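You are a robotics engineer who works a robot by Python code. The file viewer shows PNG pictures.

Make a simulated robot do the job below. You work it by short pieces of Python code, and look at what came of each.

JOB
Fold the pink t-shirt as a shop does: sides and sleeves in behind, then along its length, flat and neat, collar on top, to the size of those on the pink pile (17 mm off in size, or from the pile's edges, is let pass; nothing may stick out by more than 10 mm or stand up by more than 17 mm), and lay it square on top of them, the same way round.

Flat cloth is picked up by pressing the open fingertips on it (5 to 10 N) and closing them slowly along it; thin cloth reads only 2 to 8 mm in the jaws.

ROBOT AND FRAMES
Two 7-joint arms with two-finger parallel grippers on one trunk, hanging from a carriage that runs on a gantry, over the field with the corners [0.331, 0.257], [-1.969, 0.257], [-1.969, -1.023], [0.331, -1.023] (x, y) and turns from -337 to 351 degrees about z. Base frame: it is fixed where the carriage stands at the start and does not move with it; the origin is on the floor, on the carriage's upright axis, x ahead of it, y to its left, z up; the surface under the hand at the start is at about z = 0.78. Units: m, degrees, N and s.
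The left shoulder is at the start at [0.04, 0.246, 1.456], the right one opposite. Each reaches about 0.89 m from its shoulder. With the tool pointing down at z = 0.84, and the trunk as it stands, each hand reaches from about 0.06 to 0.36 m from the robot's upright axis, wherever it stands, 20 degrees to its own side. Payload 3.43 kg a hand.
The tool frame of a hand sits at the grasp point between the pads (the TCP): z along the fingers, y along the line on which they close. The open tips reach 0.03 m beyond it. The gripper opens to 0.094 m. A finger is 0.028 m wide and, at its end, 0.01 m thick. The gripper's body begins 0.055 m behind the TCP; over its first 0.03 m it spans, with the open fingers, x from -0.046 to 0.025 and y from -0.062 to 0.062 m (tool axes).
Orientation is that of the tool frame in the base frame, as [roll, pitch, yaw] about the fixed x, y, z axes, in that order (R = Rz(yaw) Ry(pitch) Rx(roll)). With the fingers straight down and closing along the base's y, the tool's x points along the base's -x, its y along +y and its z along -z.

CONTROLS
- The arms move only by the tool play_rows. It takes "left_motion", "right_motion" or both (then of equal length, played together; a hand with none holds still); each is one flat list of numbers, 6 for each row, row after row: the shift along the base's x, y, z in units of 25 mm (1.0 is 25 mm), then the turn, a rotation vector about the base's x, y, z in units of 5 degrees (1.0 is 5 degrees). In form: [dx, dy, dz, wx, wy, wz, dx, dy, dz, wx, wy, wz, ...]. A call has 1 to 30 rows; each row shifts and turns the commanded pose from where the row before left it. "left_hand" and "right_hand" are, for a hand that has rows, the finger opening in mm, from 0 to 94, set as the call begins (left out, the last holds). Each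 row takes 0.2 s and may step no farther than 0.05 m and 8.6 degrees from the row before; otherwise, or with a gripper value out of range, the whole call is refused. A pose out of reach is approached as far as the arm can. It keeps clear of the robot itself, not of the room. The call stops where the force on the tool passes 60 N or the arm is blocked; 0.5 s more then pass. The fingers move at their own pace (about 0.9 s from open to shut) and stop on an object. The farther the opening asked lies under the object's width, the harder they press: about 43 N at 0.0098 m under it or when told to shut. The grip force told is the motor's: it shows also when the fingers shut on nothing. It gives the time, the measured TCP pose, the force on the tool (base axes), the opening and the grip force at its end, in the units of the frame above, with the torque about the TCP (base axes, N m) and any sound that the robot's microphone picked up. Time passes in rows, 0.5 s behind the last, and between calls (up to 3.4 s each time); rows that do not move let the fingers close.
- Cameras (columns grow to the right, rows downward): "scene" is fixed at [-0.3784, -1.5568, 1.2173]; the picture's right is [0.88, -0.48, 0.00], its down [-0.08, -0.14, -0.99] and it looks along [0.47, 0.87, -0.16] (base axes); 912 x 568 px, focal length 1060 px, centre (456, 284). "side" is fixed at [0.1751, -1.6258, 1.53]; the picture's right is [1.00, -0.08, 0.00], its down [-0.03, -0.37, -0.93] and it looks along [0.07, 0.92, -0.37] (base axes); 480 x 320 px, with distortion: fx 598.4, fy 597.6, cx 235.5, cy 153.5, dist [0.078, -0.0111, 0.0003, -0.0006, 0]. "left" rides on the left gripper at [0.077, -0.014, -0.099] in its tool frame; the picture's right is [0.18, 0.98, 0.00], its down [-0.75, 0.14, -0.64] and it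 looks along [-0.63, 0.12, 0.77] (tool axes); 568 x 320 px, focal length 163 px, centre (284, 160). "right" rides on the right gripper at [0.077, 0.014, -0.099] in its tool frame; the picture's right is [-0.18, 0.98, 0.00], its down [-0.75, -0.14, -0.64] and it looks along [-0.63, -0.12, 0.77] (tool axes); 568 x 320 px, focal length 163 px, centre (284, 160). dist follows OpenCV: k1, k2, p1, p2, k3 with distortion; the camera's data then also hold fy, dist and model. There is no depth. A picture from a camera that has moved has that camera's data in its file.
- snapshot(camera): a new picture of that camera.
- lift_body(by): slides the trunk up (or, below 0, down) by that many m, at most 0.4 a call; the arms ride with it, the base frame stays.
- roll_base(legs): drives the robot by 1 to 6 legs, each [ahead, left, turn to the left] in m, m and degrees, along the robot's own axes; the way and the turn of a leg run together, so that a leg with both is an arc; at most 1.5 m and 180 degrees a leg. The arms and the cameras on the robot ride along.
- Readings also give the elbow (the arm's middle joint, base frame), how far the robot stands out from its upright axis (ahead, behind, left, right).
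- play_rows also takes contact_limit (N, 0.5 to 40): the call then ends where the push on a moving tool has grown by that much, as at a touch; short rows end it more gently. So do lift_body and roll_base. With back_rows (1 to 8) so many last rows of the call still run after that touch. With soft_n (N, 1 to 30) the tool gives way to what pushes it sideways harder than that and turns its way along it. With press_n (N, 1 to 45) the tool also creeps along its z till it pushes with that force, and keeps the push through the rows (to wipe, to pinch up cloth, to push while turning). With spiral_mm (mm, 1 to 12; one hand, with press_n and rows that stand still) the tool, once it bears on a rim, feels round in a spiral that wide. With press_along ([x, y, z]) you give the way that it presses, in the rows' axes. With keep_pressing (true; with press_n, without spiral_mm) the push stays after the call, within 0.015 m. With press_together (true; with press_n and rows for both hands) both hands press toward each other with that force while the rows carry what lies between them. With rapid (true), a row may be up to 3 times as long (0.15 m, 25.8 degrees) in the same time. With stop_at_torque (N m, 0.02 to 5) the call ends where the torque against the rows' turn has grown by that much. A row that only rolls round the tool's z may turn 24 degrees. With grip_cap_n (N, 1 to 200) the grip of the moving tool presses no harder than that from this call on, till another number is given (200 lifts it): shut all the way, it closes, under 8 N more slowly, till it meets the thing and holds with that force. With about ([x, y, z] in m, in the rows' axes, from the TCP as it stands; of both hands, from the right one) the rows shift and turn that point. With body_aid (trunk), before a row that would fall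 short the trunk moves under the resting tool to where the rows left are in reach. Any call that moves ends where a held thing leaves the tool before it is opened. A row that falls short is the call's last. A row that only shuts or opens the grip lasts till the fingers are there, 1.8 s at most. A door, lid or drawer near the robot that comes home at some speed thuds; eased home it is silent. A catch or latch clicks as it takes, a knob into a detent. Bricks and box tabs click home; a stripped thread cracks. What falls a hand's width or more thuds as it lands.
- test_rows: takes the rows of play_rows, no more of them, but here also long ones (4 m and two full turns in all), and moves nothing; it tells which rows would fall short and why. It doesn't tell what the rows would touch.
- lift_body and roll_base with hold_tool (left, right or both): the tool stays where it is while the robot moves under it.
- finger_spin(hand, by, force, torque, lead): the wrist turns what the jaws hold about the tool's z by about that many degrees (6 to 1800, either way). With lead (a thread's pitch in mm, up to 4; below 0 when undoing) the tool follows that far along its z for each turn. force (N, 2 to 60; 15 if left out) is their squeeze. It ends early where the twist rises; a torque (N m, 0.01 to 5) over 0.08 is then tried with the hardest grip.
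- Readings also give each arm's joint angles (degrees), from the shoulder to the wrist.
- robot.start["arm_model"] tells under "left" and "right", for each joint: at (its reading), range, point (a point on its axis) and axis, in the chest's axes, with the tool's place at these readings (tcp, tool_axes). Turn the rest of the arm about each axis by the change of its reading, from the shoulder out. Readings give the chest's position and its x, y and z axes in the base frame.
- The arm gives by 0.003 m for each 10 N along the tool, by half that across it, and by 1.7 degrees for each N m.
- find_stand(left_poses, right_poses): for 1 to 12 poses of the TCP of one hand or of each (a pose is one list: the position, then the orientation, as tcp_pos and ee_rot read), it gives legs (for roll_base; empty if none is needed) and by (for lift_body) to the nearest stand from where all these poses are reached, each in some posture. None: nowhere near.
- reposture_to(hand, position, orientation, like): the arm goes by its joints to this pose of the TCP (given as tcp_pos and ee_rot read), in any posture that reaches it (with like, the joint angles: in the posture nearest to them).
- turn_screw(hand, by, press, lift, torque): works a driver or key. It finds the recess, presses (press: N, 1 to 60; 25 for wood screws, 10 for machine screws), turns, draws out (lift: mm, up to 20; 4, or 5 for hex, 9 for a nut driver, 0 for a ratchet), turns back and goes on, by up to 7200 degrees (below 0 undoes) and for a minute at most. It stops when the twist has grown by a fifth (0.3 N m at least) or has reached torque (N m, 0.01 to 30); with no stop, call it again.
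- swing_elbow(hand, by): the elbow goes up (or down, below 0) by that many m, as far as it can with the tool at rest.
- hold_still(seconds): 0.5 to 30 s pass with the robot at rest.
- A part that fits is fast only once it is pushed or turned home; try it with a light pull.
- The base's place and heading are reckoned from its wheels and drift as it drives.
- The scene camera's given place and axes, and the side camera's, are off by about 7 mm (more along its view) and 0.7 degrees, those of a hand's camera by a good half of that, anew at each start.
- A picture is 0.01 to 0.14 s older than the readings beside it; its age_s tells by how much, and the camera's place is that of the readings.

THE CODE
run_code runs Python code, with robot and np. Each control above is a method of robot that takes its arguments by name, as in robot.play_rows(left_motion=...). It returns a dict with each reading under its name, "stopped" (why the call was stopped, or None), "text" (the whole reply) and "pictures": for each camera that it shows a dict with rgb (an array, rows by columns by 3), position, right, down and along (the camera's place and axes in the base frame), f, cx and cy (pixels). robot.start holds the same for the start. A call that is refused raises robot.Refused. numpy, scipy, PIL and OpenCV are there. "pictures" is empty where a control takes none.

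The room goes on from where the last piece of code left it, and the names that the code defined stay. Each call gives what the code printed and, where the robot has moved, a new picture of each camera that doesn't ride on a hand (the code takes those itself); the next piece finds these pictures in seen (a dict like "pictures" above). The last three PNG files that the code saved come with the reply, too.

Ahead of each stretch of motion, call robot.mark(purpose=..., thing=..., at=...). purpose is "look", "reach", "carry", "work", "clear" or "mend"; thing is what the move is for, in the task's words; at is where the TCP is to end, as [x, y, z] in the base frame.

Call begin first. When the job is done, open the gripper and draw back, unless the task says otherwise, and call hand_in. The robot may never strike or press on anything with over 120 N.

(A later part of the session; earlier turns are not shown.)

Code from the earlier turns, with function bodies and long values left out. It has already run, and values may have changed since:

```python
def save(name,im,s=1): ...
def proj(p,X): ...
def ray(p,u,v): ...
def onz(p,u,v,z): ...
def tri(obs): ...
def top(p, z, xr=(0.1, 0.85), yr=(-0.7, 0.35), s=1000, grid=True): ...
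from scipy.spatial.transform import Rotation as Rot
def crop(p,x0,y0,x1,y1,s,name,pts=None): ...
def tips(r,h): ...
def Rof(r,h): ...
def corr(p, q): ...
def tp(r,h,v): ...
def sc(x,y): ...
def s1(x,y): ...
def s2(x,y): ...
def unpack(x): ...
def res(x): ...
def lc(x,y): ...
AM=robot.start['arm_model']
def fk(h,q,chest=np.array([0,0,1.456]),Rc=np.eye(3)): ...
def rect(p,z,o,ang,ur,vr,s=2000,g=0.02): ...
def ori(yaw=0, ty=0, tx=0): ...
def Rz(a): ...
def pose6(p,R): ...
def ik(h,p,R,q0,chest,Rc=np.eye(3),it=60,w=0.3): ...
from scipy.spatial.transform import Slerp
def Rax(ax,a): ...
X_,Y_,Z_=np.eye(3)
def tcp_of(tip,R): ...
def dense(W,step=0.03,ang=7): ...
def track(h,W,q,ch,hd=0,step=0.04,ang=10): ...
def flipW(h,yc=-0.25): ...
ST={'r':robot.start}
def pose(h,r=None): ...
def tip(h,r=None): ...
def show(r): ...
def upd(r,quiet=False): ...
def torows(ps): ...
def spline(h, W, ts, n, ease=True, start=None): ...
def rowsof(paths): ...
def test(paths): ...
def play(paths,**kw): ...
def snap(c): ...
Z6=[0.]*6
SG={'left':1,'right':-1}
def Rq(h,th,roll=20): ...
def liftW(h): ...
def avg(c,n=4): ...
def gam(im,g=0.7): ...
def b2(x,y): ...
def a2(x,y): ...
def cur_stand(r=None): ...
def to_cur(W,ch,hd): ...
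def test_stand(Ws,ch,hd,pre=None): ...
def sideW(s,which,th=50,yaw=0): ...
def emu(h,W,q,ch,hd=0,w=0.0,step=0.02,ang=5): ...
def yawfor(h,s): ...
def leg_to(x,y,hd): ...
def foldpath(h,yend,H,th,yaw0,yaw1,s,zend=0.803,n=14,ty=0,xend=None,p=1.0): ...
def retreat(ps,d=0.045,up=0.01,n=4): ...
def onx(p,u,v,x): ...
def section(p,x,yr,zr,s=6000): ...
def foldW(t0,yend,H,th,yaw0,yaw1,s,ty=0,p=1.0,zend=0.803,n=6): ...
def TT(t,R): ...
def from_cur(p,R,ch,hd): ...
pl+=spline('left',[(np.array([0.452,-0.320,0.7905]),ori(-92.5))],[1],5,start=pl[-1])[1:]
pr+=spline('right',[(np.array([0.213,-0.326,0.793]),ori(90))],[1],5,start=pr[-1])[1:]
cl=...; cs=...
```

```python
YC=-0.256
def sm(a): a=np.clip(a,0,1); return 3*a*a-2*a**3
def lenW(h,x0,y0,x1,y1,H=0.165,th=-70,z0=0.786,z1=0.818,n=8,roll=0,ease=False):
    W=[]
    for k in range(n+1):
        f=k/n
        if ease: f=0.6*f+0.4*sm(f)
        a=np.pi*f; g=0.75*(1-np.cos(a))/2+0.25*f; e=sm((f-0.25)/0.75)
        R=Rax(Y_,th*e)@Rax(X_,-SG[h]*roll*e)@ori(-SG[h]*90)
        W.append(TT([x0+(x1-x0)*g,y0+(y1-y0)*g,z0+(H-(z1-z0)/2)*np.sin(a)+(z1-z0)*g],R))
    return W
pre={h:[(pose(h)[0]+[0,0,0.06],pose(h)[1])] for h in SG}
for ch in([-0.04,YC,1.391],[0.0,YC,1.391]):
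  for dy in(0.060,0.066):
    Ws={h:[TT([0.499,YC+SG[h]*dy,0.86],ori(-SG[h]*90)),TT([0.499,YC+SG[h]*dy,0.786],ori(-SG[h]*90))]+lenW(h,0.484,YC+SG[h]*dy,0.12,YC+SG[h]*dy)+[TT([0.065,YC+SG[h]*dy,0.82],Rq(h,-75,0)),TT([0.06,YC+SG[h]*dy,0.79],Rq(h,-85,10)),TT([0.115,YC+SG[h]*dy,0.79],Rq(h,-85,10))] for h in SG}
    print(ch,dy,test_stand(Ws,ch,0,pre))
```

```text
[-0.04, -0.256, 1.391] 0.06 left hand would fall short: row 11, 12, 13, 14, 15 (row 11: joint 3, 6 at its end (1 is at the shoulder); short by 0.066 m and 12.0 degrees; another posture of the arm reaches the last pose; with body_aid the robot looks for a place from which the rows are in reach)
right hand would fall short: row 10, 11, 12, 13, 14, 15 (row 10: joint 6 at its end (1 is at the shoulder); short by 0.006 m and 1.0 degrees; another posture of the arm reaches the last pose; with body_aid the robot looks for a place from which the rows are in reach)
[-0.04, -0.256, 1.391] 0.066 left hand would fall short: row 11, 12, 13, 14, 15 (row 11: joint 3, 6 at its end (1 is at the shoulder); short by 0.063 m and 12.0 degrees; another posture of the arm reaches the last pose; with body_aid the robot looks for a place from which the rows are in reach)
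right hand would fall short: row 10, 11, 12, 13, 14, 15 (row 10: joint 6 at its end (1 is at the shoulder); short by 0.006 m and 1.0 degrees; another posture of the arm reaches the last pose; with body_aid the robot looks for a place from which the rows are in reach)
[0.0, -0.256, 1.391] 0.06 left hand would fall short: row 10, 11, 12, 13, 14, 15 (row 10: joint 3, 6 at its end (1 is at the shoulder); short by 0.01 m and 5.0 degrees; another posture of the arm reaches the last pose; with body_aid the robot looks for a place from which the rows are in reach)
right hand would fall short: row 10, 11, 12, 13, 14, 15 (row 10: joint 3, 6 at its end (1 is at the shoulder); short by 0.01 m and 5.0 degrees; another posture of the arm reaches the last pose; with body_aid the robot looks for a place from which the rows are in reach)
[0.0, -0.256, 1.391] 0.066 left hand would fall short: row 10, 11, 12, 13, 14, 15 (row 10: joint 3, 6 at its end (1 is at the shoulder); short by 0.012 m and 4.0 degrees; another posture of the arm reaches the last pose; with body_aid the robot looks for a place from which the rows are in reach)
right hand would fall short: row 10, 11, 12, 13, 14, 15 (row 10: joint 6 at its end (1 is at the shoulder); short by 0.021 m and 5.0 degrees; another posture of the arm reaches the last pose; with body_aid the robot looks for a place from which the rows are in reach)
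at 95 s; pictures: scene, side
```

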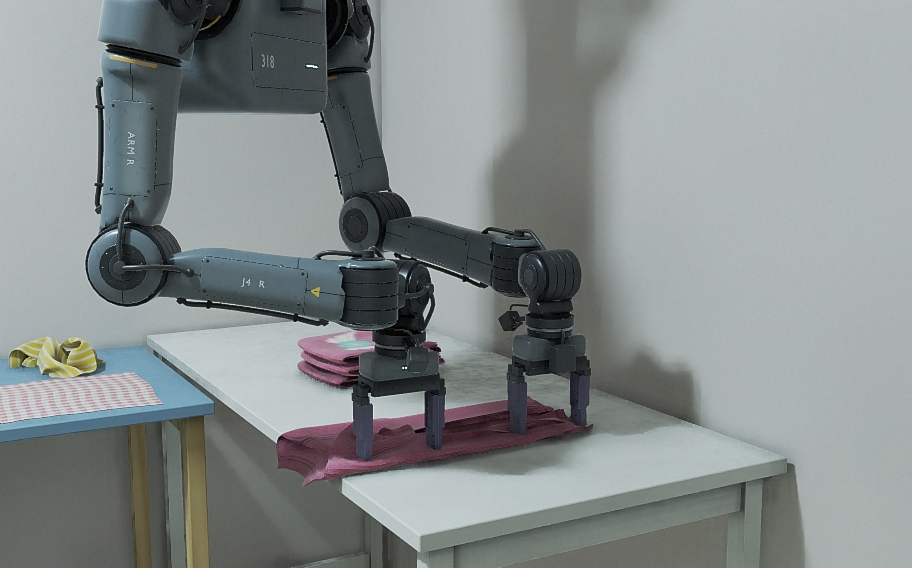

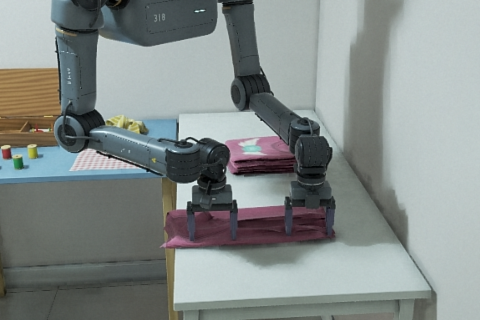

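```python
def lenW(h,x0,y0,x1,y1,H=0.165,th=-70,z0=0.786,z1=0.818,n=8,roll=0,ease=False,f0=0.1,f1=0.8):
    W=[]
    for k in range(n+1):
        f=k/n
        if ease: f=0.6*f+0.4*sm(f)
        a=np.pi*f; g=0.75*(1-np.cos(a))/2+0.25*f; e=sm((f-f0)/(f1-f0))
        R=Rax(Y_,th*e)@Rax(X_,-SG[h]*roll*e)@ori(-SG[h]*90)
        W.append(TT([x0+(x1-x0)*g,y0+(y1-y0)*g,z0+(H-(z1-z0)/2)*np.sin(a)+(z1-z0)*g],R))
    return W
dy=0.062
for ch in([-0.04,YC,1.391],[-0.06,YC,1.35]):
  for f0,f1,roll in((0.1,0.8,0),(0.1,0.65,0),(0.1,0.8,10),(0.1,0.65,10)):
    Ws={h:[TT([0.499,YC+SG[h]*dy,0.86],ori(-SG[h]*90)),TT([0.499,YC+SG[h]*dy,0.786],ori(-SG[h]*90))]+lenW(h,0.484,YC+SG[h]*dy,0.12,YC+SG[h]*dy,f0=f0,f1=f1,roll=roll)+[TT([0.065,YC+SG[h]*dy,0.82],Rq(h,-75,roll)),TT([0.06,YC+SG[h]*dy,0.79],Rq(h,-85,10)),TT([0.115,YC+SG[h]*dy,0.79],Rq(h,-85,10))] for h in SG}
    print(ch,f0,f1,roll,test_stand(Ws,ch,0,pre))
```

```text
[-0.04, -0.256, 1.391] 0.1 0.8 0 left hand would fall short: row 9, 10, 11, 12, 13, 14, 15 (row 9: joint 6 at its end (1 is at the shoulder); short by 0.004 m and 1.0 degrees; another posture of the arm reaches the last pose; with body_aid the robot looks for a place from which the rows are in reach)
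right hand would fall short: row 10, 11, 12, 13, 14, 15 (row 10: joint 6 at its end (1 is at the shoulder); short by 0.066 m and 10.0 degrees; another posture of the arm reaches the last pose; with body_aid the robot looks for a place from which the rows are in reach)
[-0.04, -0.256, 1.391] 0.1 0.65 0 left hand would fall short: row 9, 10, 11, 12, 13, 14, 15 (row 9: joint 6 at its end (1 is at the shoulder); short by 0.032 m and 6.0 degrees; another posture of the arm reaches the last pose; with body_aid the robot looks for a place from which the rows are in reach)
right hand would fall short: row 9, 10, 11, 12, 13, 14, 15 (row 9: joint 6 at its end (1 is at the shoulder); short by 0.032 m and 6.0 degrees; another posture of the arm reaches the last pose; with body_aid the robot looks for a place from which the rows are in reach)
[-0.04, -0.256, 1.391] 0.1 0.8 10 left hand would fall short: row 10, 11, 12, 13, 14, 15 (row 10: joint 3, 6 at its end (1 is at the shoulder); short by 0.05 m and 8.0 degrees; another posture of the arm reaches the last pose; with body_aid the robot looks for a place from which the rows are in reach)
right hand would fall short: row 10, 11, 12, 13, 14, 15 (row 10: joint 3, 6 at its end (1 is at the shoulder); short by 0.05 m and 8.0 degrees; another posture of the arm reaches the last pose; with body_aid the robot looks for a place from which the rows are in reach)
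[-0.04, -0.256, 1.391] 0.1 0.65 10 every row is in reach
[-0.06, -0.256, 1.35] 0.1 0.8 0 left hand would fall short: row 9, 10, 11, 12, 13, 14, 15 (row 9: joint 6 at its end (1 is at the shoulder); short by 0.006 m and 1.0 degrees; another posture of the arm reaches the last pose; with body_aid the robot looks for a place from which the rows are in reach)
right hand would fall short: row 10, 11, 12, 13, 14, 15 (row 10: joint 3, 6 at its end (1 is at the shoulder); short by 0.055 m and 10.0 degrees; another posture of the arm reaches the last pose; with body_aid the robot looks for a place from which the rows are in reach)
[-0.06, -0.256, 1.35] 0.1 0.65 0 left hand would fall short: row 9, 10, 11, 12, 13, 14, 15 (row 9: joint 6 at its end (1 is at the shoulder); short by 0.031 m and 6.0 degrees; another posture of the arm reaches the last pose; with body_aid the robot looks for a place from which the rows are in reach)
right hand would fall short: row 9, 10, 11, 12, 13, 14, 15 (row 9: joint 6 at its end (1 is at the shoulder); short by 0.031 m and 6.0 degrees; another posture of the arm reaches the last pose; with body_aid the robot looks for a place from which the rows are in reach)
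[-0.06, -0.256, 1.35] 0.1 0.8 10 left hand would fall short: row 10, 11, 12, 13, 14, 15 (row 10: joint 6 at its end (1 is at the shoulder); short by 0.05 m and 8.0 degrees; another posture of the arm reaches the last pose; with body_aid the robot looks for a place from which the rows are in reach)
right hand would fall short: row 10, 11, 12, 13, 14, 15 (row 10: joint 6 at its end (1 is at the shoulder); short by 0.05 m and 8.0 degrees; another posture of the arm reaches the last pose; with body_aid the robot looks for a place from which the rows are in reach)
[-0.06, -0.256, 1.35] 0.1 0.65 10 left hand would fall short: row 9, 10, 11, 12, 13, 14, 15 (row 9: joint 3, 6 at its end (1 is at the shoulder); short by 0.015 m and 3.0 degrees; another posture of the arm reaches the last pose; with body_aid the robot looks for a place from which the rows are in reach)
right hand would fall short: row 9, 10, 11, 12, 13, 14, 15 (row 9: joint 3, 6 at its end (1 is at the shoulder); short by 0.014 m and 3.0 degrees; another posture of the arm reaches the last pose; with body_aid the robot looks for a place from which the rows are in reach)
at 95 s; pictures: scene, side
```

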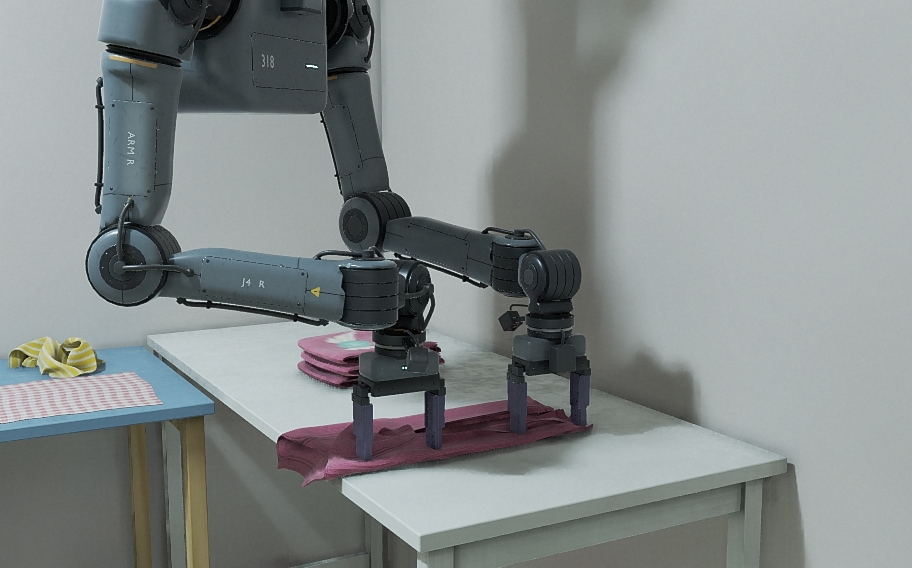

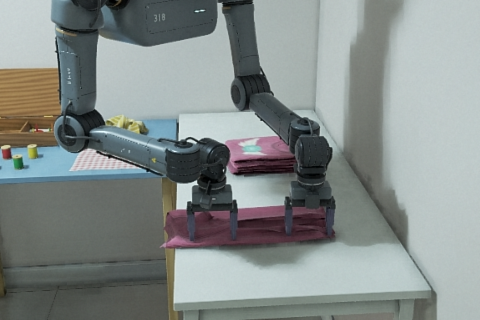

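```python
chC=[0.0,YC,1.391]; dy=0.062
def sh(W,dx): return [(p+np.array([dx,0,0]),R) for p,R in W]
Ws={h:[TT([0.499,YC+SG[h]*dy,0.86],ori(-SG[h]*90)),TT([0.499,YC+SG[h]*dy,0.786],ori(-SG[h]*90)),TT([0.46,YC+SG[h]*dy,0.87],Rq(h,-5,0)),TT([0.40,YC+SG[h]*dy,0.93],Rq(h,-20,0))]
      +sh([TT([0.15,YC+SG[h]*dy,0.88],Rq(h,-50,0)),TT([0.12,YC+SG[h]*dy,0.818],Rq(h,-70,0)),TT([0.065,YC+SG[h]*dy,0.82],Rq(h,-75,0)),TT([0.06,YC+SG[h]*dy,0.79],Rq(h,-88,0)),TT([0.115,YC+SG[h]*dy,0.79],Rq(h,-88,0))],0.2) for h in SG}
t=test_stand(Ws,chC,0,pre); print(t)
paths={}
for h,zp in(('left',0.7862),('right',0.7875)):
    t0=tip(h); R=pose(h)[1]; lo=np.array([t0[0],t0[1]-0.002,zp])
    ps=spline(h,[(lo,R)],[1],2); ps+=[ps[-1]]*2
    e=to_cur([(np.array([0.499,YC+SG[h]*dy,0.86]),ori(-SG[h]*90))],chC,0)[0]
    ps+=spline(h,[(lo+[0,0,0.035],R),e],[0.25,1],13,start=ps[-1])[1:]; paths[h]=ps
if t.startswith('every') and test(paths):
    robot.mark(purpose='work',thing='pink t-shirt, press the right fold flat',at=[float(v) for v in paths['left'][2][0]])
    play({h:paths[h][:5] for h in SG})
    robot.mark(purpose='reach',thing='pink t-shirt, hem corners',at=[0.499,YC+dy,0.816])
    play({h:[pose(h)]+paths[h][5:] for h in SG})
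    PB={c:avg(c) for c in('left','right')}
    upd(robot.roll_base(legs=[leg_to(0.0,YC,1.0)]))
    cl,cr=avg('left'),avg('right');cs=avg('scene');cd=avg('side')
    save('a.png',gam(np.hstack([cl['rgb'],cr['rgb']])),1.6)
    save('b.png',gam(crop(cs,250,350,650,520,4,None)))
    save('c.png',gam(np.hstack([top(c,0.788,xr=(0.05,0.6),yr=(-0.45,-0.1),s=1400) for c in(PB['right'],cd,cl,cr)])))
```

```text
left hand would fall short: row 8, 9, 10 (row 8: joint 3, 6 at its end (1 is at the shoulder); short by 0.02 m and 2.0 degrees; another posture of the arm reaches the last pose; with body_aid the robot looks for a place from which the rows are in reach)
right hand would fall short: row 8, 9, 10 (row 8: joint 3, 6 at its end (1 is at the shoulder); short by 0.02 m and 2.0 degrees; another posture of the arm reaches the last pose; with body_aid the robot looks for a place from which the rows are in reach)
at 95 s; pictures: scene, side
```

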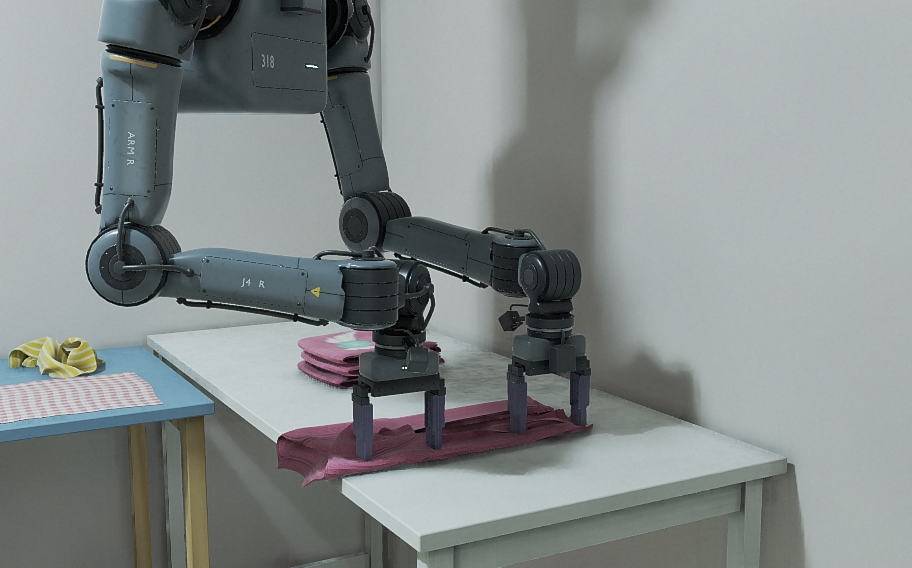

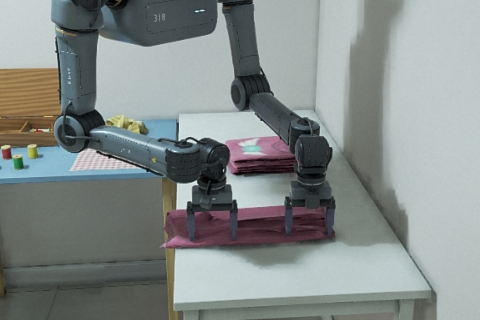

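```python
h='left'
W=[from_cur(*pre[h][0],chC,0)]+Ws[h]
q=np.array(ST['r'][h+'_joint angles'])
for w in(0,0.05):
    q=np.array(ST['r'][h+'_joint angles'])
    for a,b in zip(W[:-1],W[1:]):
        r=emu(h,[a,b],q,chC,0,w=w); q=r[-1][0]; print(w,q.round(),round(r[-1][1],3),r[-1][3][3].round(2))
rng=np.random.default_rng(0)
def family(h,p,R,ch,hd=0,n=40):
    rg=np.array(AM[h]['range']); out=[]
    for i in range(n):
        q,e,Pj=ik(h,p,R,rng.uniform(rg[:,0]*.7,rg[:,1]*.7),np.array(ch),Rz(hd),it=40,w=0)
        if e<1e-3: out.append(np.r_[q.round(),Pj[3].round(2)])
    out.sort(key=lambda a:a[2]); return np.array(out)
print(family('left',*Ws['left'][5],chC))
```

```text
0 [ 19.  -8. -12.  74. -40. -95. -36.] 0.0 [ 0.18 -0.06  1.08]
0 [ 22.  -3. -22.  60. -35. -80. -35.] 0.0 [ 0.2  -0.04  1.09]
0 [ 10.  -5. -16.  88. -42. -96. -32.] 0.0 [ 0.13 -0.05  1.06]
0 [  0.   8. -29. 114. -42. -94. -18.] 0.0 [0.07 0.02 1.05]
0 [  64.   16. -134.  113.  -13.  -92.   55.] 0.0 [0.33 0.06 1.23]
0 [  54.   -4. -147.   91.  -15. -108.   77.] 0.05 [ 0.3  -0.05  1.17]
0 [  44.   -4. -147.   87.  -26. -115.   86.] 0.031 [ 0.26 -0.05  1.13]
0 [  32.   -9. -147.   63.  -33. -115.   97.] 0.065 [ 0.19 -0.08  1.1 ]
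0 [  35.   -9. -147.   59.  -43. -115.  105.] 0.028 [ 0.21 -0.08  1.1 ]
0.05 [ 19.  -8. -12.  74. -39. -95. -37.] 0.0 [ 0.18 -0.06  1.08]
0.05 [ 22.  -3. -21.  60. -33. -80. -36.] 0.0 [ 0.19 -0.04  1.09]
0.05 [ 10.  -5. -16.  88. -40. -96. -34.] 0.0 [ 0.13 -0.05  1.06]
0.05 [  0.   9. -30. 115. -38. -94. -21.] 0.0 [0.07 0.03 1.05]
0.05 [  65.   16. -135.  113.  -10.  -92.   53.] 0.0 [0.33 0.06 1.23]
0.05 [  52.   -2. -147.   90.  -24. -108.   83.] 0.018 [ 0.29 -0.04  1.16]
0.05 [  43.   -3. -147.   87.  -31. -115.   89.] 0.024 [ 0.25 -0.04  1.13]
0.05 [  30.   -8. -147.   61.  -40. -115.  103.] 0.057 [ 0.18 -0.07  1.09]
0.05 [  34.   -9. -147.   58.  -48. -115.  109.] 0.022 [ 0.2  -0.08  1.1 ]
[[   3.     16.    -96.     78.     84.    -21.    -60.      0.05    0.05    1.06]
 [   3.     16.    -96.     78.     84.    -21.    -60.      0.05    0.05    1.06]
 [   1.     16.    -93.     78.     83.    -19.    -60.      0.05    0.05    1.06]
 [  -4.     16.    -84.     80.     77.    -13.    -63.      0.02    0.05    1.06]
 [ -27.      6.    -47.     87.     48.      9.    -81.     -0.09    0.      1.08]
 [ -29.      4.    -44.     87.     44.     11.    -84.     -0.1    -0.01    1.08]
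 [ -29.      5.    -44.     87.     45.     11.    -84.     -0.1    -0.      1.08]
 [ -32.      1.    -37.     88.     38.     13.    -88.     -0.12   -0.02    1.09]
 [ -39.     -9.    -23.     90.     20.     18.   -100.     -0.14   -0.08    1.11]
 [ -40.    -12.    -19.     91.     14.     19.   -103.     -0.15   -0.09    1.12]
 [ -41.    -15.    -16.     91.     10.     19.   -106.     -0.15   -0.11    1.13]
 [ -42.    -23.     -6.     91.     -3.     20.   -115.     -0.15   -0.15    1.14]
 [ -42.    -23.     -6.     91.     -3.     20.   -115.     -0.15   -0.15    1.14]
 [ -43.    -23.     -6.     91.     -3.     20.   -115.     -0.15   -0.15    1.14]]
at 95 s; pictures: none, as the robot has not moved
```

```python
def lenW2(h,ths,roll,back,y=None):
    y=YC+SG[h]*dy
    A=[TT([0.499,y,0.86],ori(-SG[h]*90)),TT([0.499,y,0.786],ori(-SG[h]*90)),TT([0.465,y,0.86],Rq(h,ths[0],roll*.5)),TT([0.40,y,0.93],Rq(h,ths[1],roll))]
    B=[] if back else [TT([0.30,y,0.955],Rq(h,ths[2],roll)),TT([0.20,y,0.93],Rq(h,ths[2]-5,roll))]
    B+=[TT([0.15,y,0.88],Rq(h,-62,roll)),TT([0.12,y,0.818],Rq(h,-70,roll*.5)),TT([0.065,y,0.82],Rq(h,-75,roll*.5)),TT([0.06,y,0.79],Rq(h,-88,5)),TT([0.115,y,0.79],Rq(h,-88,5))]
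    return A+sh(B,back)
for ch in([0,YC,1.391],[0.02,YC,1.44],[-0.02,YC,1.42]):
  for ths,roll,back in(((-20,-40,-55),0,0.2),((-20,-40,-55),0,0),((-15,-35,-55),6,0),((-12,-30,-50),0,0.2)):
    Ws={h:lenW2(h,ths,roll,back) for h in SG}
    t=test_stand(Ws,ch,0,pre); print(ch,ths,roll,back,t[:130].replace('\n',' '))
```

```text
[0, -0.256, 1.391] (-20, -40, -55) 0 0.2 left hand would fall short: row 8, 9, 10 (row 8: joint 3, 6 at its end (1 is at the shoulder); short by 0.02 m and 2.0 degrees; an
[0, -0.256, 1.391] (-20, -40, -55) 0 0 left hand would fall short: row 7, 8, 9, 10, 11, 12 (row 7: joint 6 at its end (1 is at the shoulder); short by 0.07 m and 4.0 deg
[0, -0.256, 1.391] (-15, -35, -55) 6 0 left hand would fall short: row 11, 12 (row 11: the arm would meet the robot's body; short by 0.014 m and 5.0 degrees; another pos
[0, -0.256, 1.391] (-12, -30, -50) 0 0.2 left hand would fall short: row 8, 9, 10 (row 8: joint 3, 6 at its end (1 is at the shoulder); short by 0.02 m and 2.0 degrees; an
[0.02, -0.256, 1.44] (-20, -40, -55) 0 0.2 left hand would fall short: row 9 (row 9: the arm would meet the robot's body; short by 0.01 m and 4.0 degrees; the last pose is i
[0.02, -0.256, 1.44] (-20, -40, -55) 0 0 left hand would fall short: row 10, 11, 12 (row 10: the arm would meet the robot's body; short by 0.014 m and 1.0 degrees; another
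[0.02, -0.256, 1.44] (-15, -35, -55) 6 0 left hand would fall short: row 10, 11 (row 10: the arm would meet the other arm; short by 0.014 m and 1.0 degrees; another postur
[0.02, -0.256, 1.44] (-12, -30, -50) 0 0.2 left hand would fall short: row 9 (row 9: the arm would meet the robot's body; short by 0.012 m and 4.0 degrees; the last pose is 
[-0.02, -0.256, 1.42] (-20, -40, -55) 0 0.2 every row is in reach
[-0.02, -0.256, 1.42] (-20, -40, -55) 0 0 left hand would fall short: row 10 (row 10: the arm would meet the other arm; short by 0.044 m and 3.0 degrees; the last pose is i
[-0.02, -0.256, 1.42] (-15, -35, -55) 6 0 left hand would fall short: row 11, 12 (row 11: the arm would meet the other arm; short by 0.037 m and 14.0 degrees; the last pose
[-0.02, -0.256, 1.42] (-12, -30, -50) 0 0.2 every row is in reach
at 95 s; pictures: scene, side
```

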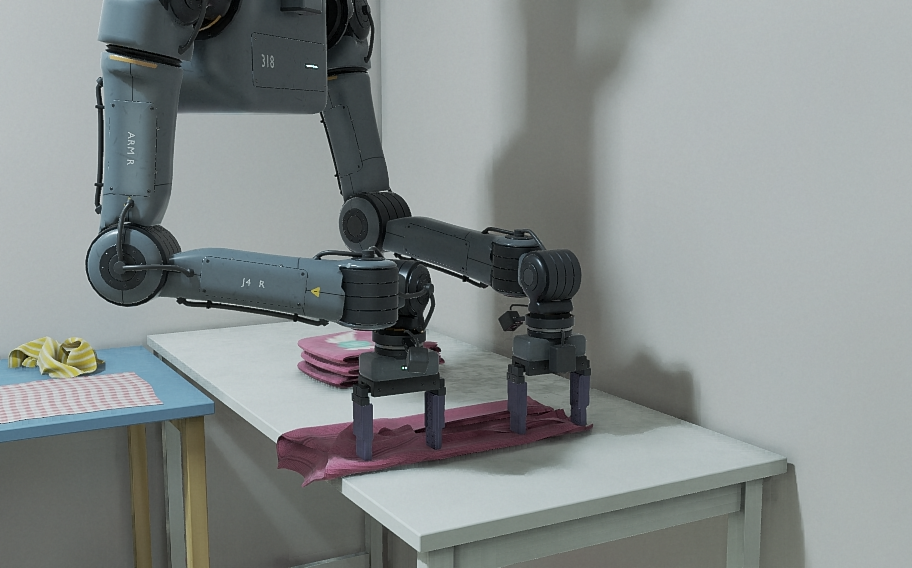

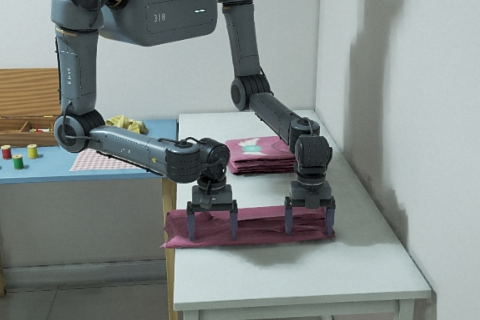

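```python
chC=[-0.02,YC,1.421]
paths={}
for h,zp in(('left',0.7862),('right',0.7875)):
    t0=tip(h); ps=spline(h,[(np.array([t0[0],t0[1]-0.002,zp]),pose(h)[1])],[1],2); paths[h]=ps+[ps[-1]]
robot.mark(purpose='work',thing='pink t-shirt, press the right fold flat',at=[float(v) for v in paths['left'][2][0]])
play(paths)
robot.mark(purpose='reach',thing='pink t-shirt, hem corners',at=[0.499,YC+dy,0.816])
upd(robot.lift_body(by=0.032),True)
paths={}
for h in SG:
    e=to_cur([(np.array([0.499,YC+SG[h]*dy,0.865]),ori(-SG[h]*90))],[chC[0],chC[1],cur_stand()[0][2]],0)[0]
    paths[h]=spline(h,[((tip(h)*.75+e[0]*.25)+[0,0,0.015],Slerp([0,1],Rot.from_matrix([pose(h)[1],e[1]]))(.25).as_matrix()),e],[.3,1],11)
if test(paths):
    play(paths,left_hand=34,right_hand=34)
    PB={c:avg(c) for c in('left','right')}
    upd(robot.roll_base(legs=[leg_to(chC[0],YC,-1.0)]))
    cl,cr=avg('left'),avg('right');cs=avg('scene');cd=avg('side')
    save('a.png',gam(np.hstack([cl['rgb'],cr['rgb']])),1.6)
    save('b.png',gam(crop(cs,250,350,650,520,4,None)))
    save('c.png',gam(np.hstack([top(c,0.788,xr=(0.05,0.6),yr=(-0.45,-0.1),s=1400) for c in(PB['right'],cd,cl,cr)])))
```

```text
t 96.6 stopped None base [0.0959, -0.0435, -46.9] [0.0973, -0.0442, 1.3908]
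left tip [ 0.4526 -0.3222  0.7872] rot [-179.8, 0.2, 87.4] F [-1.0, -0.4, 2.0] w 0.0894 0.1 q [9.3, -2.5, -20.8, 76.7, -19.0, -85.9, -5.7] elb [0.343, 0.016, 1.062]
right tip [ 0.2132 -0.3285  0.7878] rot [179.7, 0.2, -90.2] F [-0.7, 1.0, 0.1] w 0.0903 0.1 q [-10.0, 6.5, -17.8, 99.6, -64.0, -86.6, -54.1] elb [-0.096, -0.24, 1.053]
["left joints allow a turn about the tool's z of: [300.0, -120.0]", "right joints allow a turn about the tool's z of: [350.0, -140.0]"]
every row is in reach
t 100.3 stopped None base [0.0959, -0.0435, -46.9] [0.0971, -0.0442, 1.4231]
left tip [ 0.4966 -0.3812  0.8658] rot [179.9, -0.2, 43.2] F [-1.0, -0.8, 0.5] w 0.0343 0.1 q [23.9, -5.5, -15.8, 63.9, -38.9, -87.9, -34.3] elb [0.386, -0.053, 1.128]
right tip [ 0.4069 -0.4655  0.8651] rot [179.8, 0.1, -136.8] F [-0.5, 1.0, -0.6] w 0.0345 0.0 q [23.6, -5.8, -15.5, 64.1, -36.5, -88.1, -37.1] elb [0.087, -0.331, 1.1269]
["left joints allow a turn about the tool's z of: [250.0, -150.0]", "right joints allow a turn about the tool's z of: [150.0, -250.0]"]
t 102.9 stopped None base [-0.0223, -0.2633, -0.4] [-0.0225, -0.2652, 1.4231]
left tip [ 0.4967 -0.2064  0.8656] rot [179.9, -0.2, 89.9] F [-0.6, -0.9, 1.3] w 0.0343 0.2 q [23.9, -5.5, -15.8, 64.0, -38.9, -87.9, -34.2] elb [0.183, -0.061, 1.128]
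right tip [ 0.496  -0.33    0.8653] rot [179.9, 0.1, -90.2] F [-1.2, 1.4, 0.8] w 0.0345 0.1 q [23.5, -5.8, -15.4, 64.3, -36.6, -88.1, -37.1] elb [0.178, -0.47, 1.127]
at 103 s; pictures: scene, side, a.png, b.png, c.png
```

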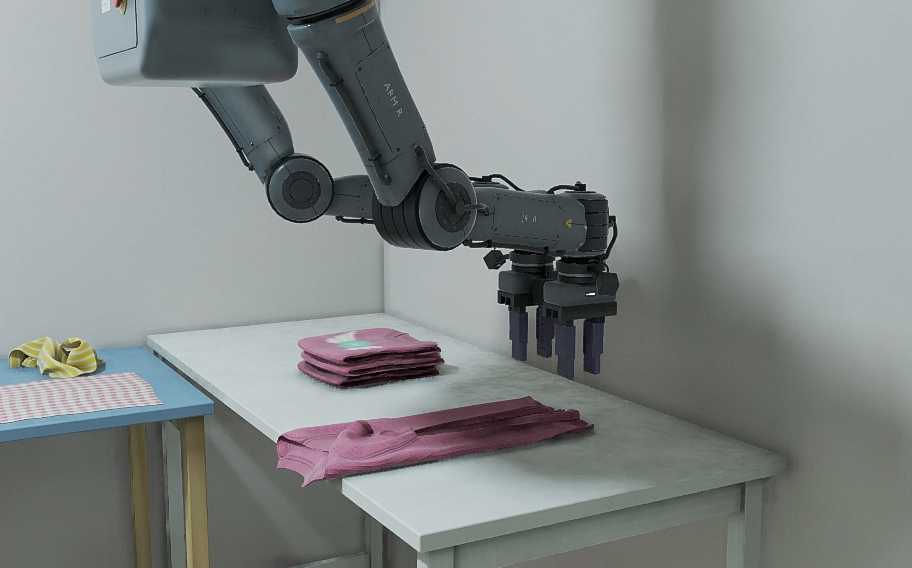

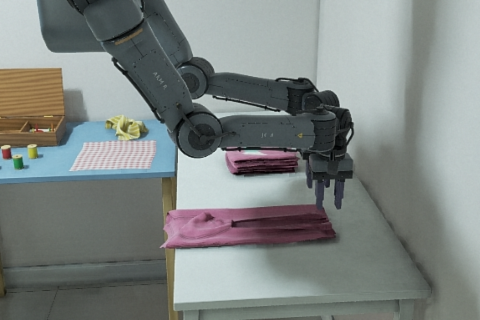

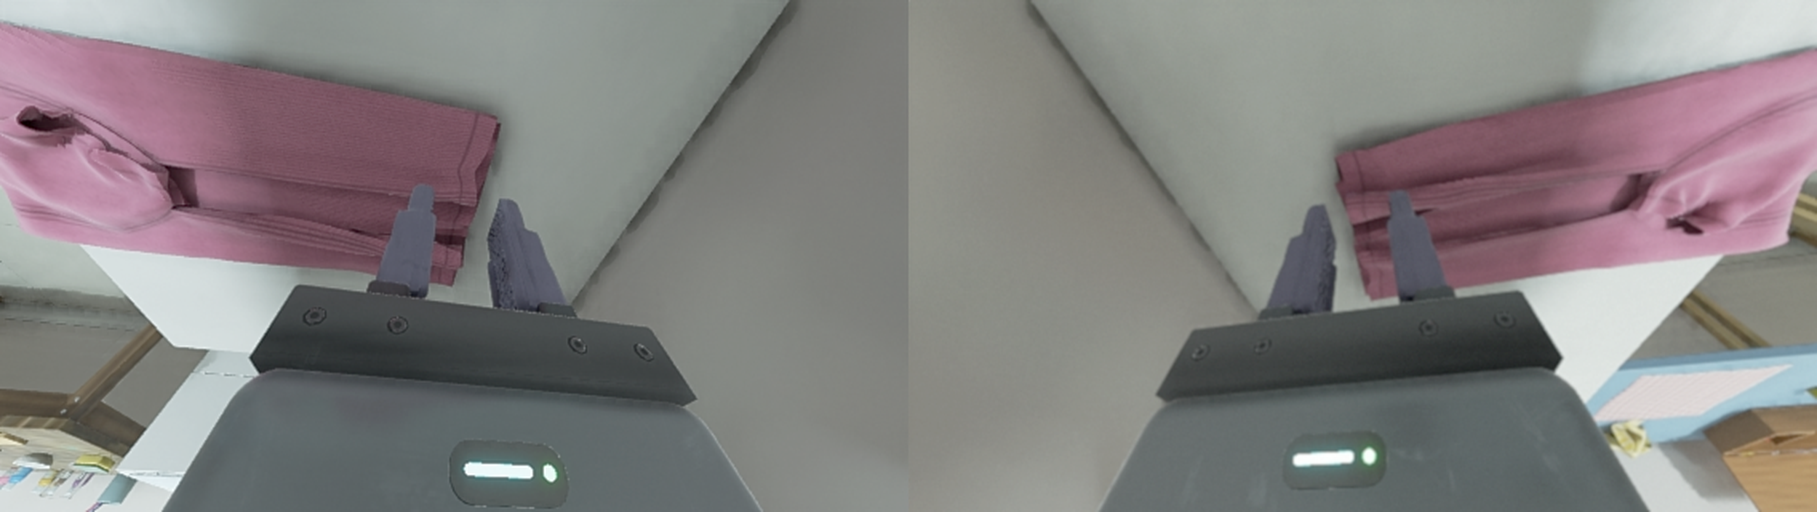

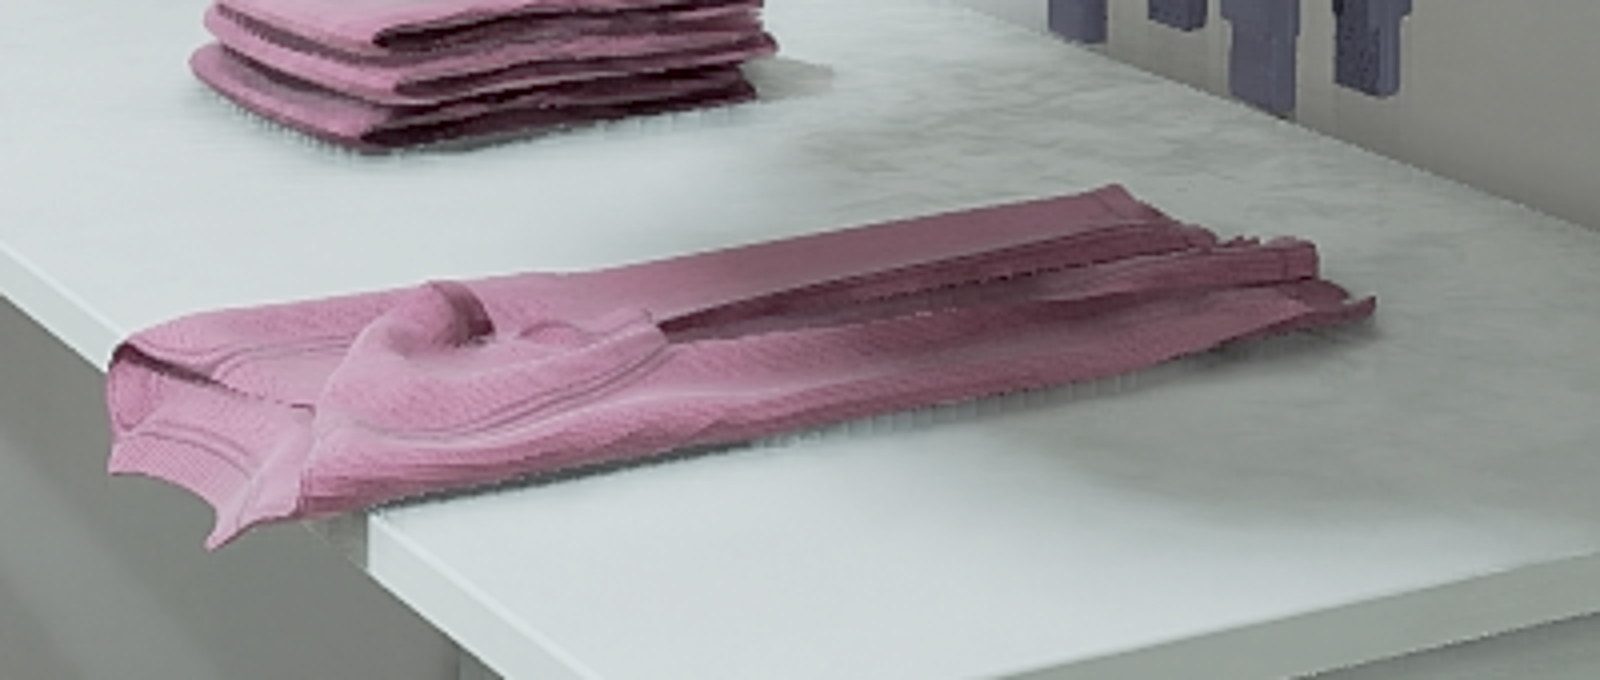

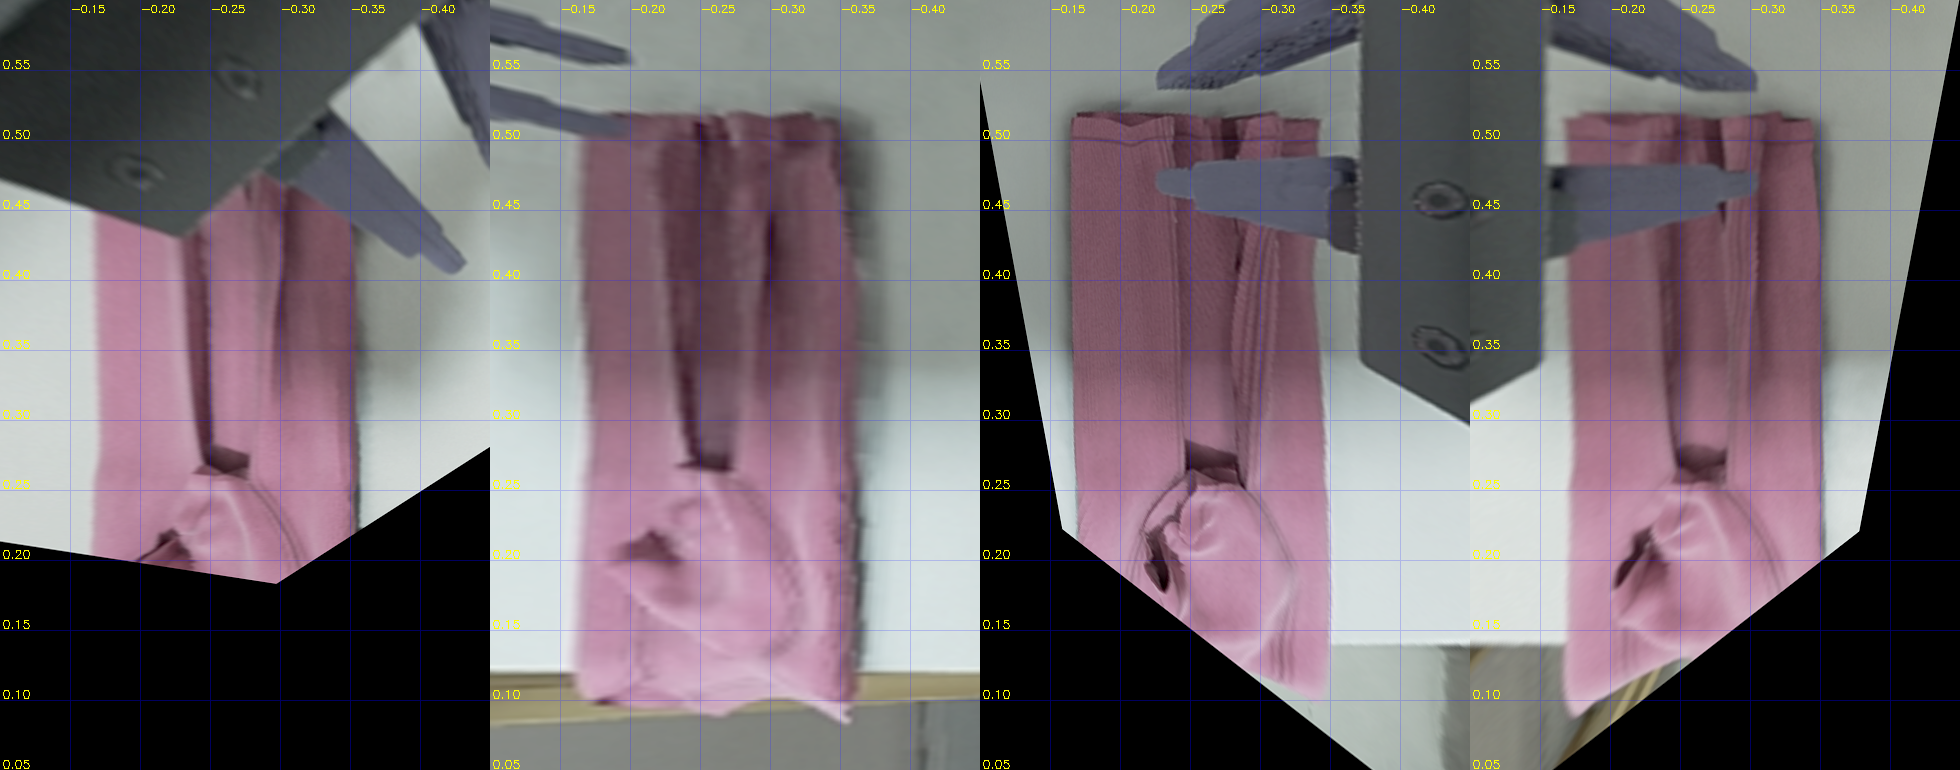

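```python
YC=-0.256; dy=0.061
paths={h:spline(h,[(np.array([0.497,YC+SG[h]*dy,0.81]),ori(-SG[h]*90)),(np.array([0.497,YC+SG[h]*dy,0.7845]),ori(-SG[h]*90))],[.6,1],7) for h in SG}
if test(paths):
    play(paths)
    cl,cr=avg('left'),avg('right')
    save('a.png',gam(np.hstack([crop(cl,180,20,390,200,4,None),crop(cr,180,20,390,200,4,None)])))
```

```text
every row is in reach
t 105.3 stopped None base [-0.0224, -0.2635, -0.4] [-0.0221, -0.2655, 1.4231]
left tip [ 0.4979 -0.1949  0.7857] rot [179.9, -0.2, 89.9] F [-0.2, 0.2, 3.0] w 0.0343 0.1 q [28.5, -2.4, -25.2, 46.6, -30.8, -71.0, -36.9] elb [0.205, -0.048, 1.14]
right tip [ 0.4979 -0.3168  0.7854] rot [180.0, 0.0, -90.0] F [0.2, 0.4, 3.3] w 0.0335 0.1 q [29.9, -5.1, -26.5, 43.3, -27.2, -70.4, -38.9] elb [0.208, -0.469, 1.146]
["left joints allow a turn about the tool's z of: [240.0, -100.0]", "right joints allow a turn about the tool's z of: [80.0, -240.0]"]
at 106 s; pictures: scene, side, a.png
```

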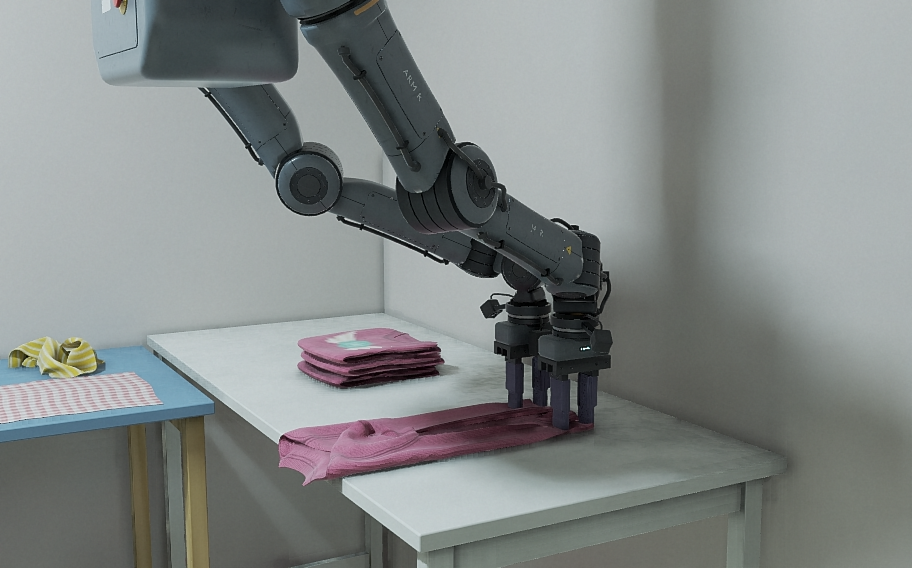

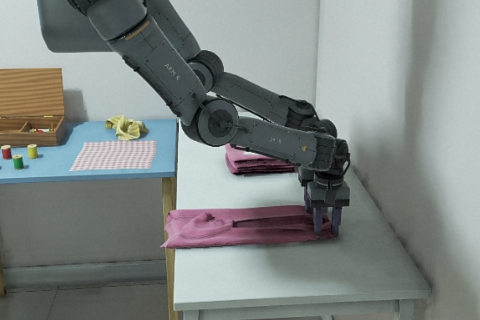

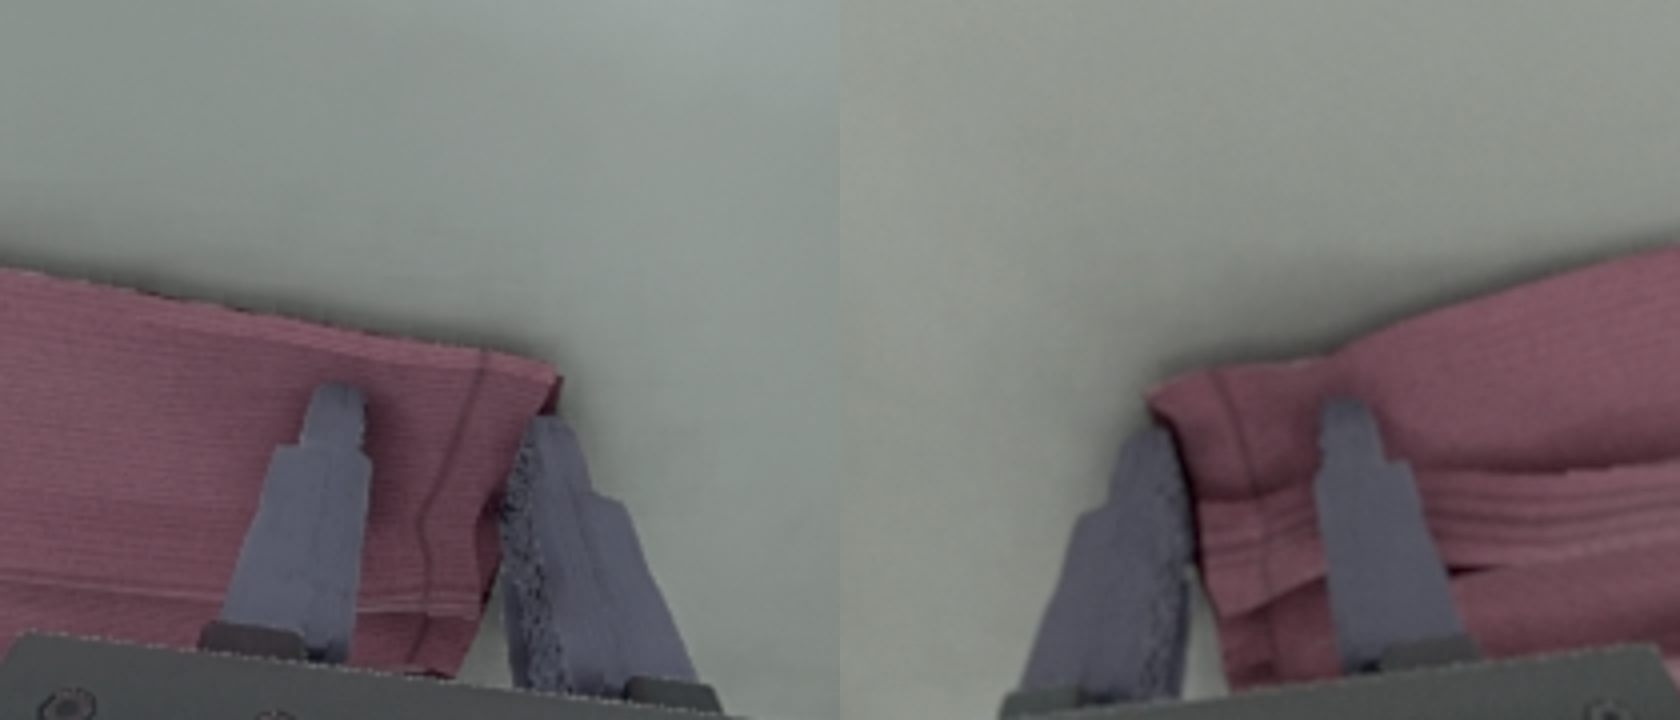

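```python
robot.mark(purpose='work',thing='pink t-shirt, pinch the hem corners',at=[0.484,YC+dy,0.815])
rows=Z6*2+[-0.014/0.025/11,0,0,0,0,0]*11
r=upd(robot.play_rows(left_motion=rows,right_motion=rows,left_hand=0,right_hand=0,press_n=8,grip_cap_n=7.5))
cl,cr=avg('left'),avg('right');cs=avg('scene');cd=avg('side')
save('a.png',gam(np.hstack([crop(cl,200,50,370,200,5,None),crop(cr,200,50,370,200,5,None)])))
save('b.png',gam(crop(cs,250,350,650,520,4,None)))
save('c.png',gam(np.hstack([top(c,0.788,xr=(0.05,0.6),yr=(-0.45,-0.1),s=1400) for c in(cs,cd,cl,cr)])))
```

```text
t 111.2 stopped None base [-0.0224, -0.2635, -0.4] [-0.0212, -0.2655, 1.4232]
left tip [ 0.4883 -0.1958  0.7847] rot [179.3, 0.1, 89.9] F [2.5, -1.9, 7.9] w 0.0065 8.4 q [25.8, -1.4, -25.6, 50.7, -31.5, -71.7, -35.6] elb [0.191, -0.042, 1.131]
right tip [ 0.4878 -0.3162  0.785 ] rot [-179.7, 0.3, -90.0] F [0.7, 0.8, 6.4] w 0.0071 5.4 q [27.1, -4.1, -26.6, 47.7, -28.3, -71.5, -37.6] elb [0.195, -0.475, 1.136]
["left joints allow a turn about the tool's z of: [240.0, -100.0]", "right joints allow a turn about the tool's z of: [80.0, -240.0]"]
at 111 s; pictures: scene, side, a.png, b.png, c.png
```

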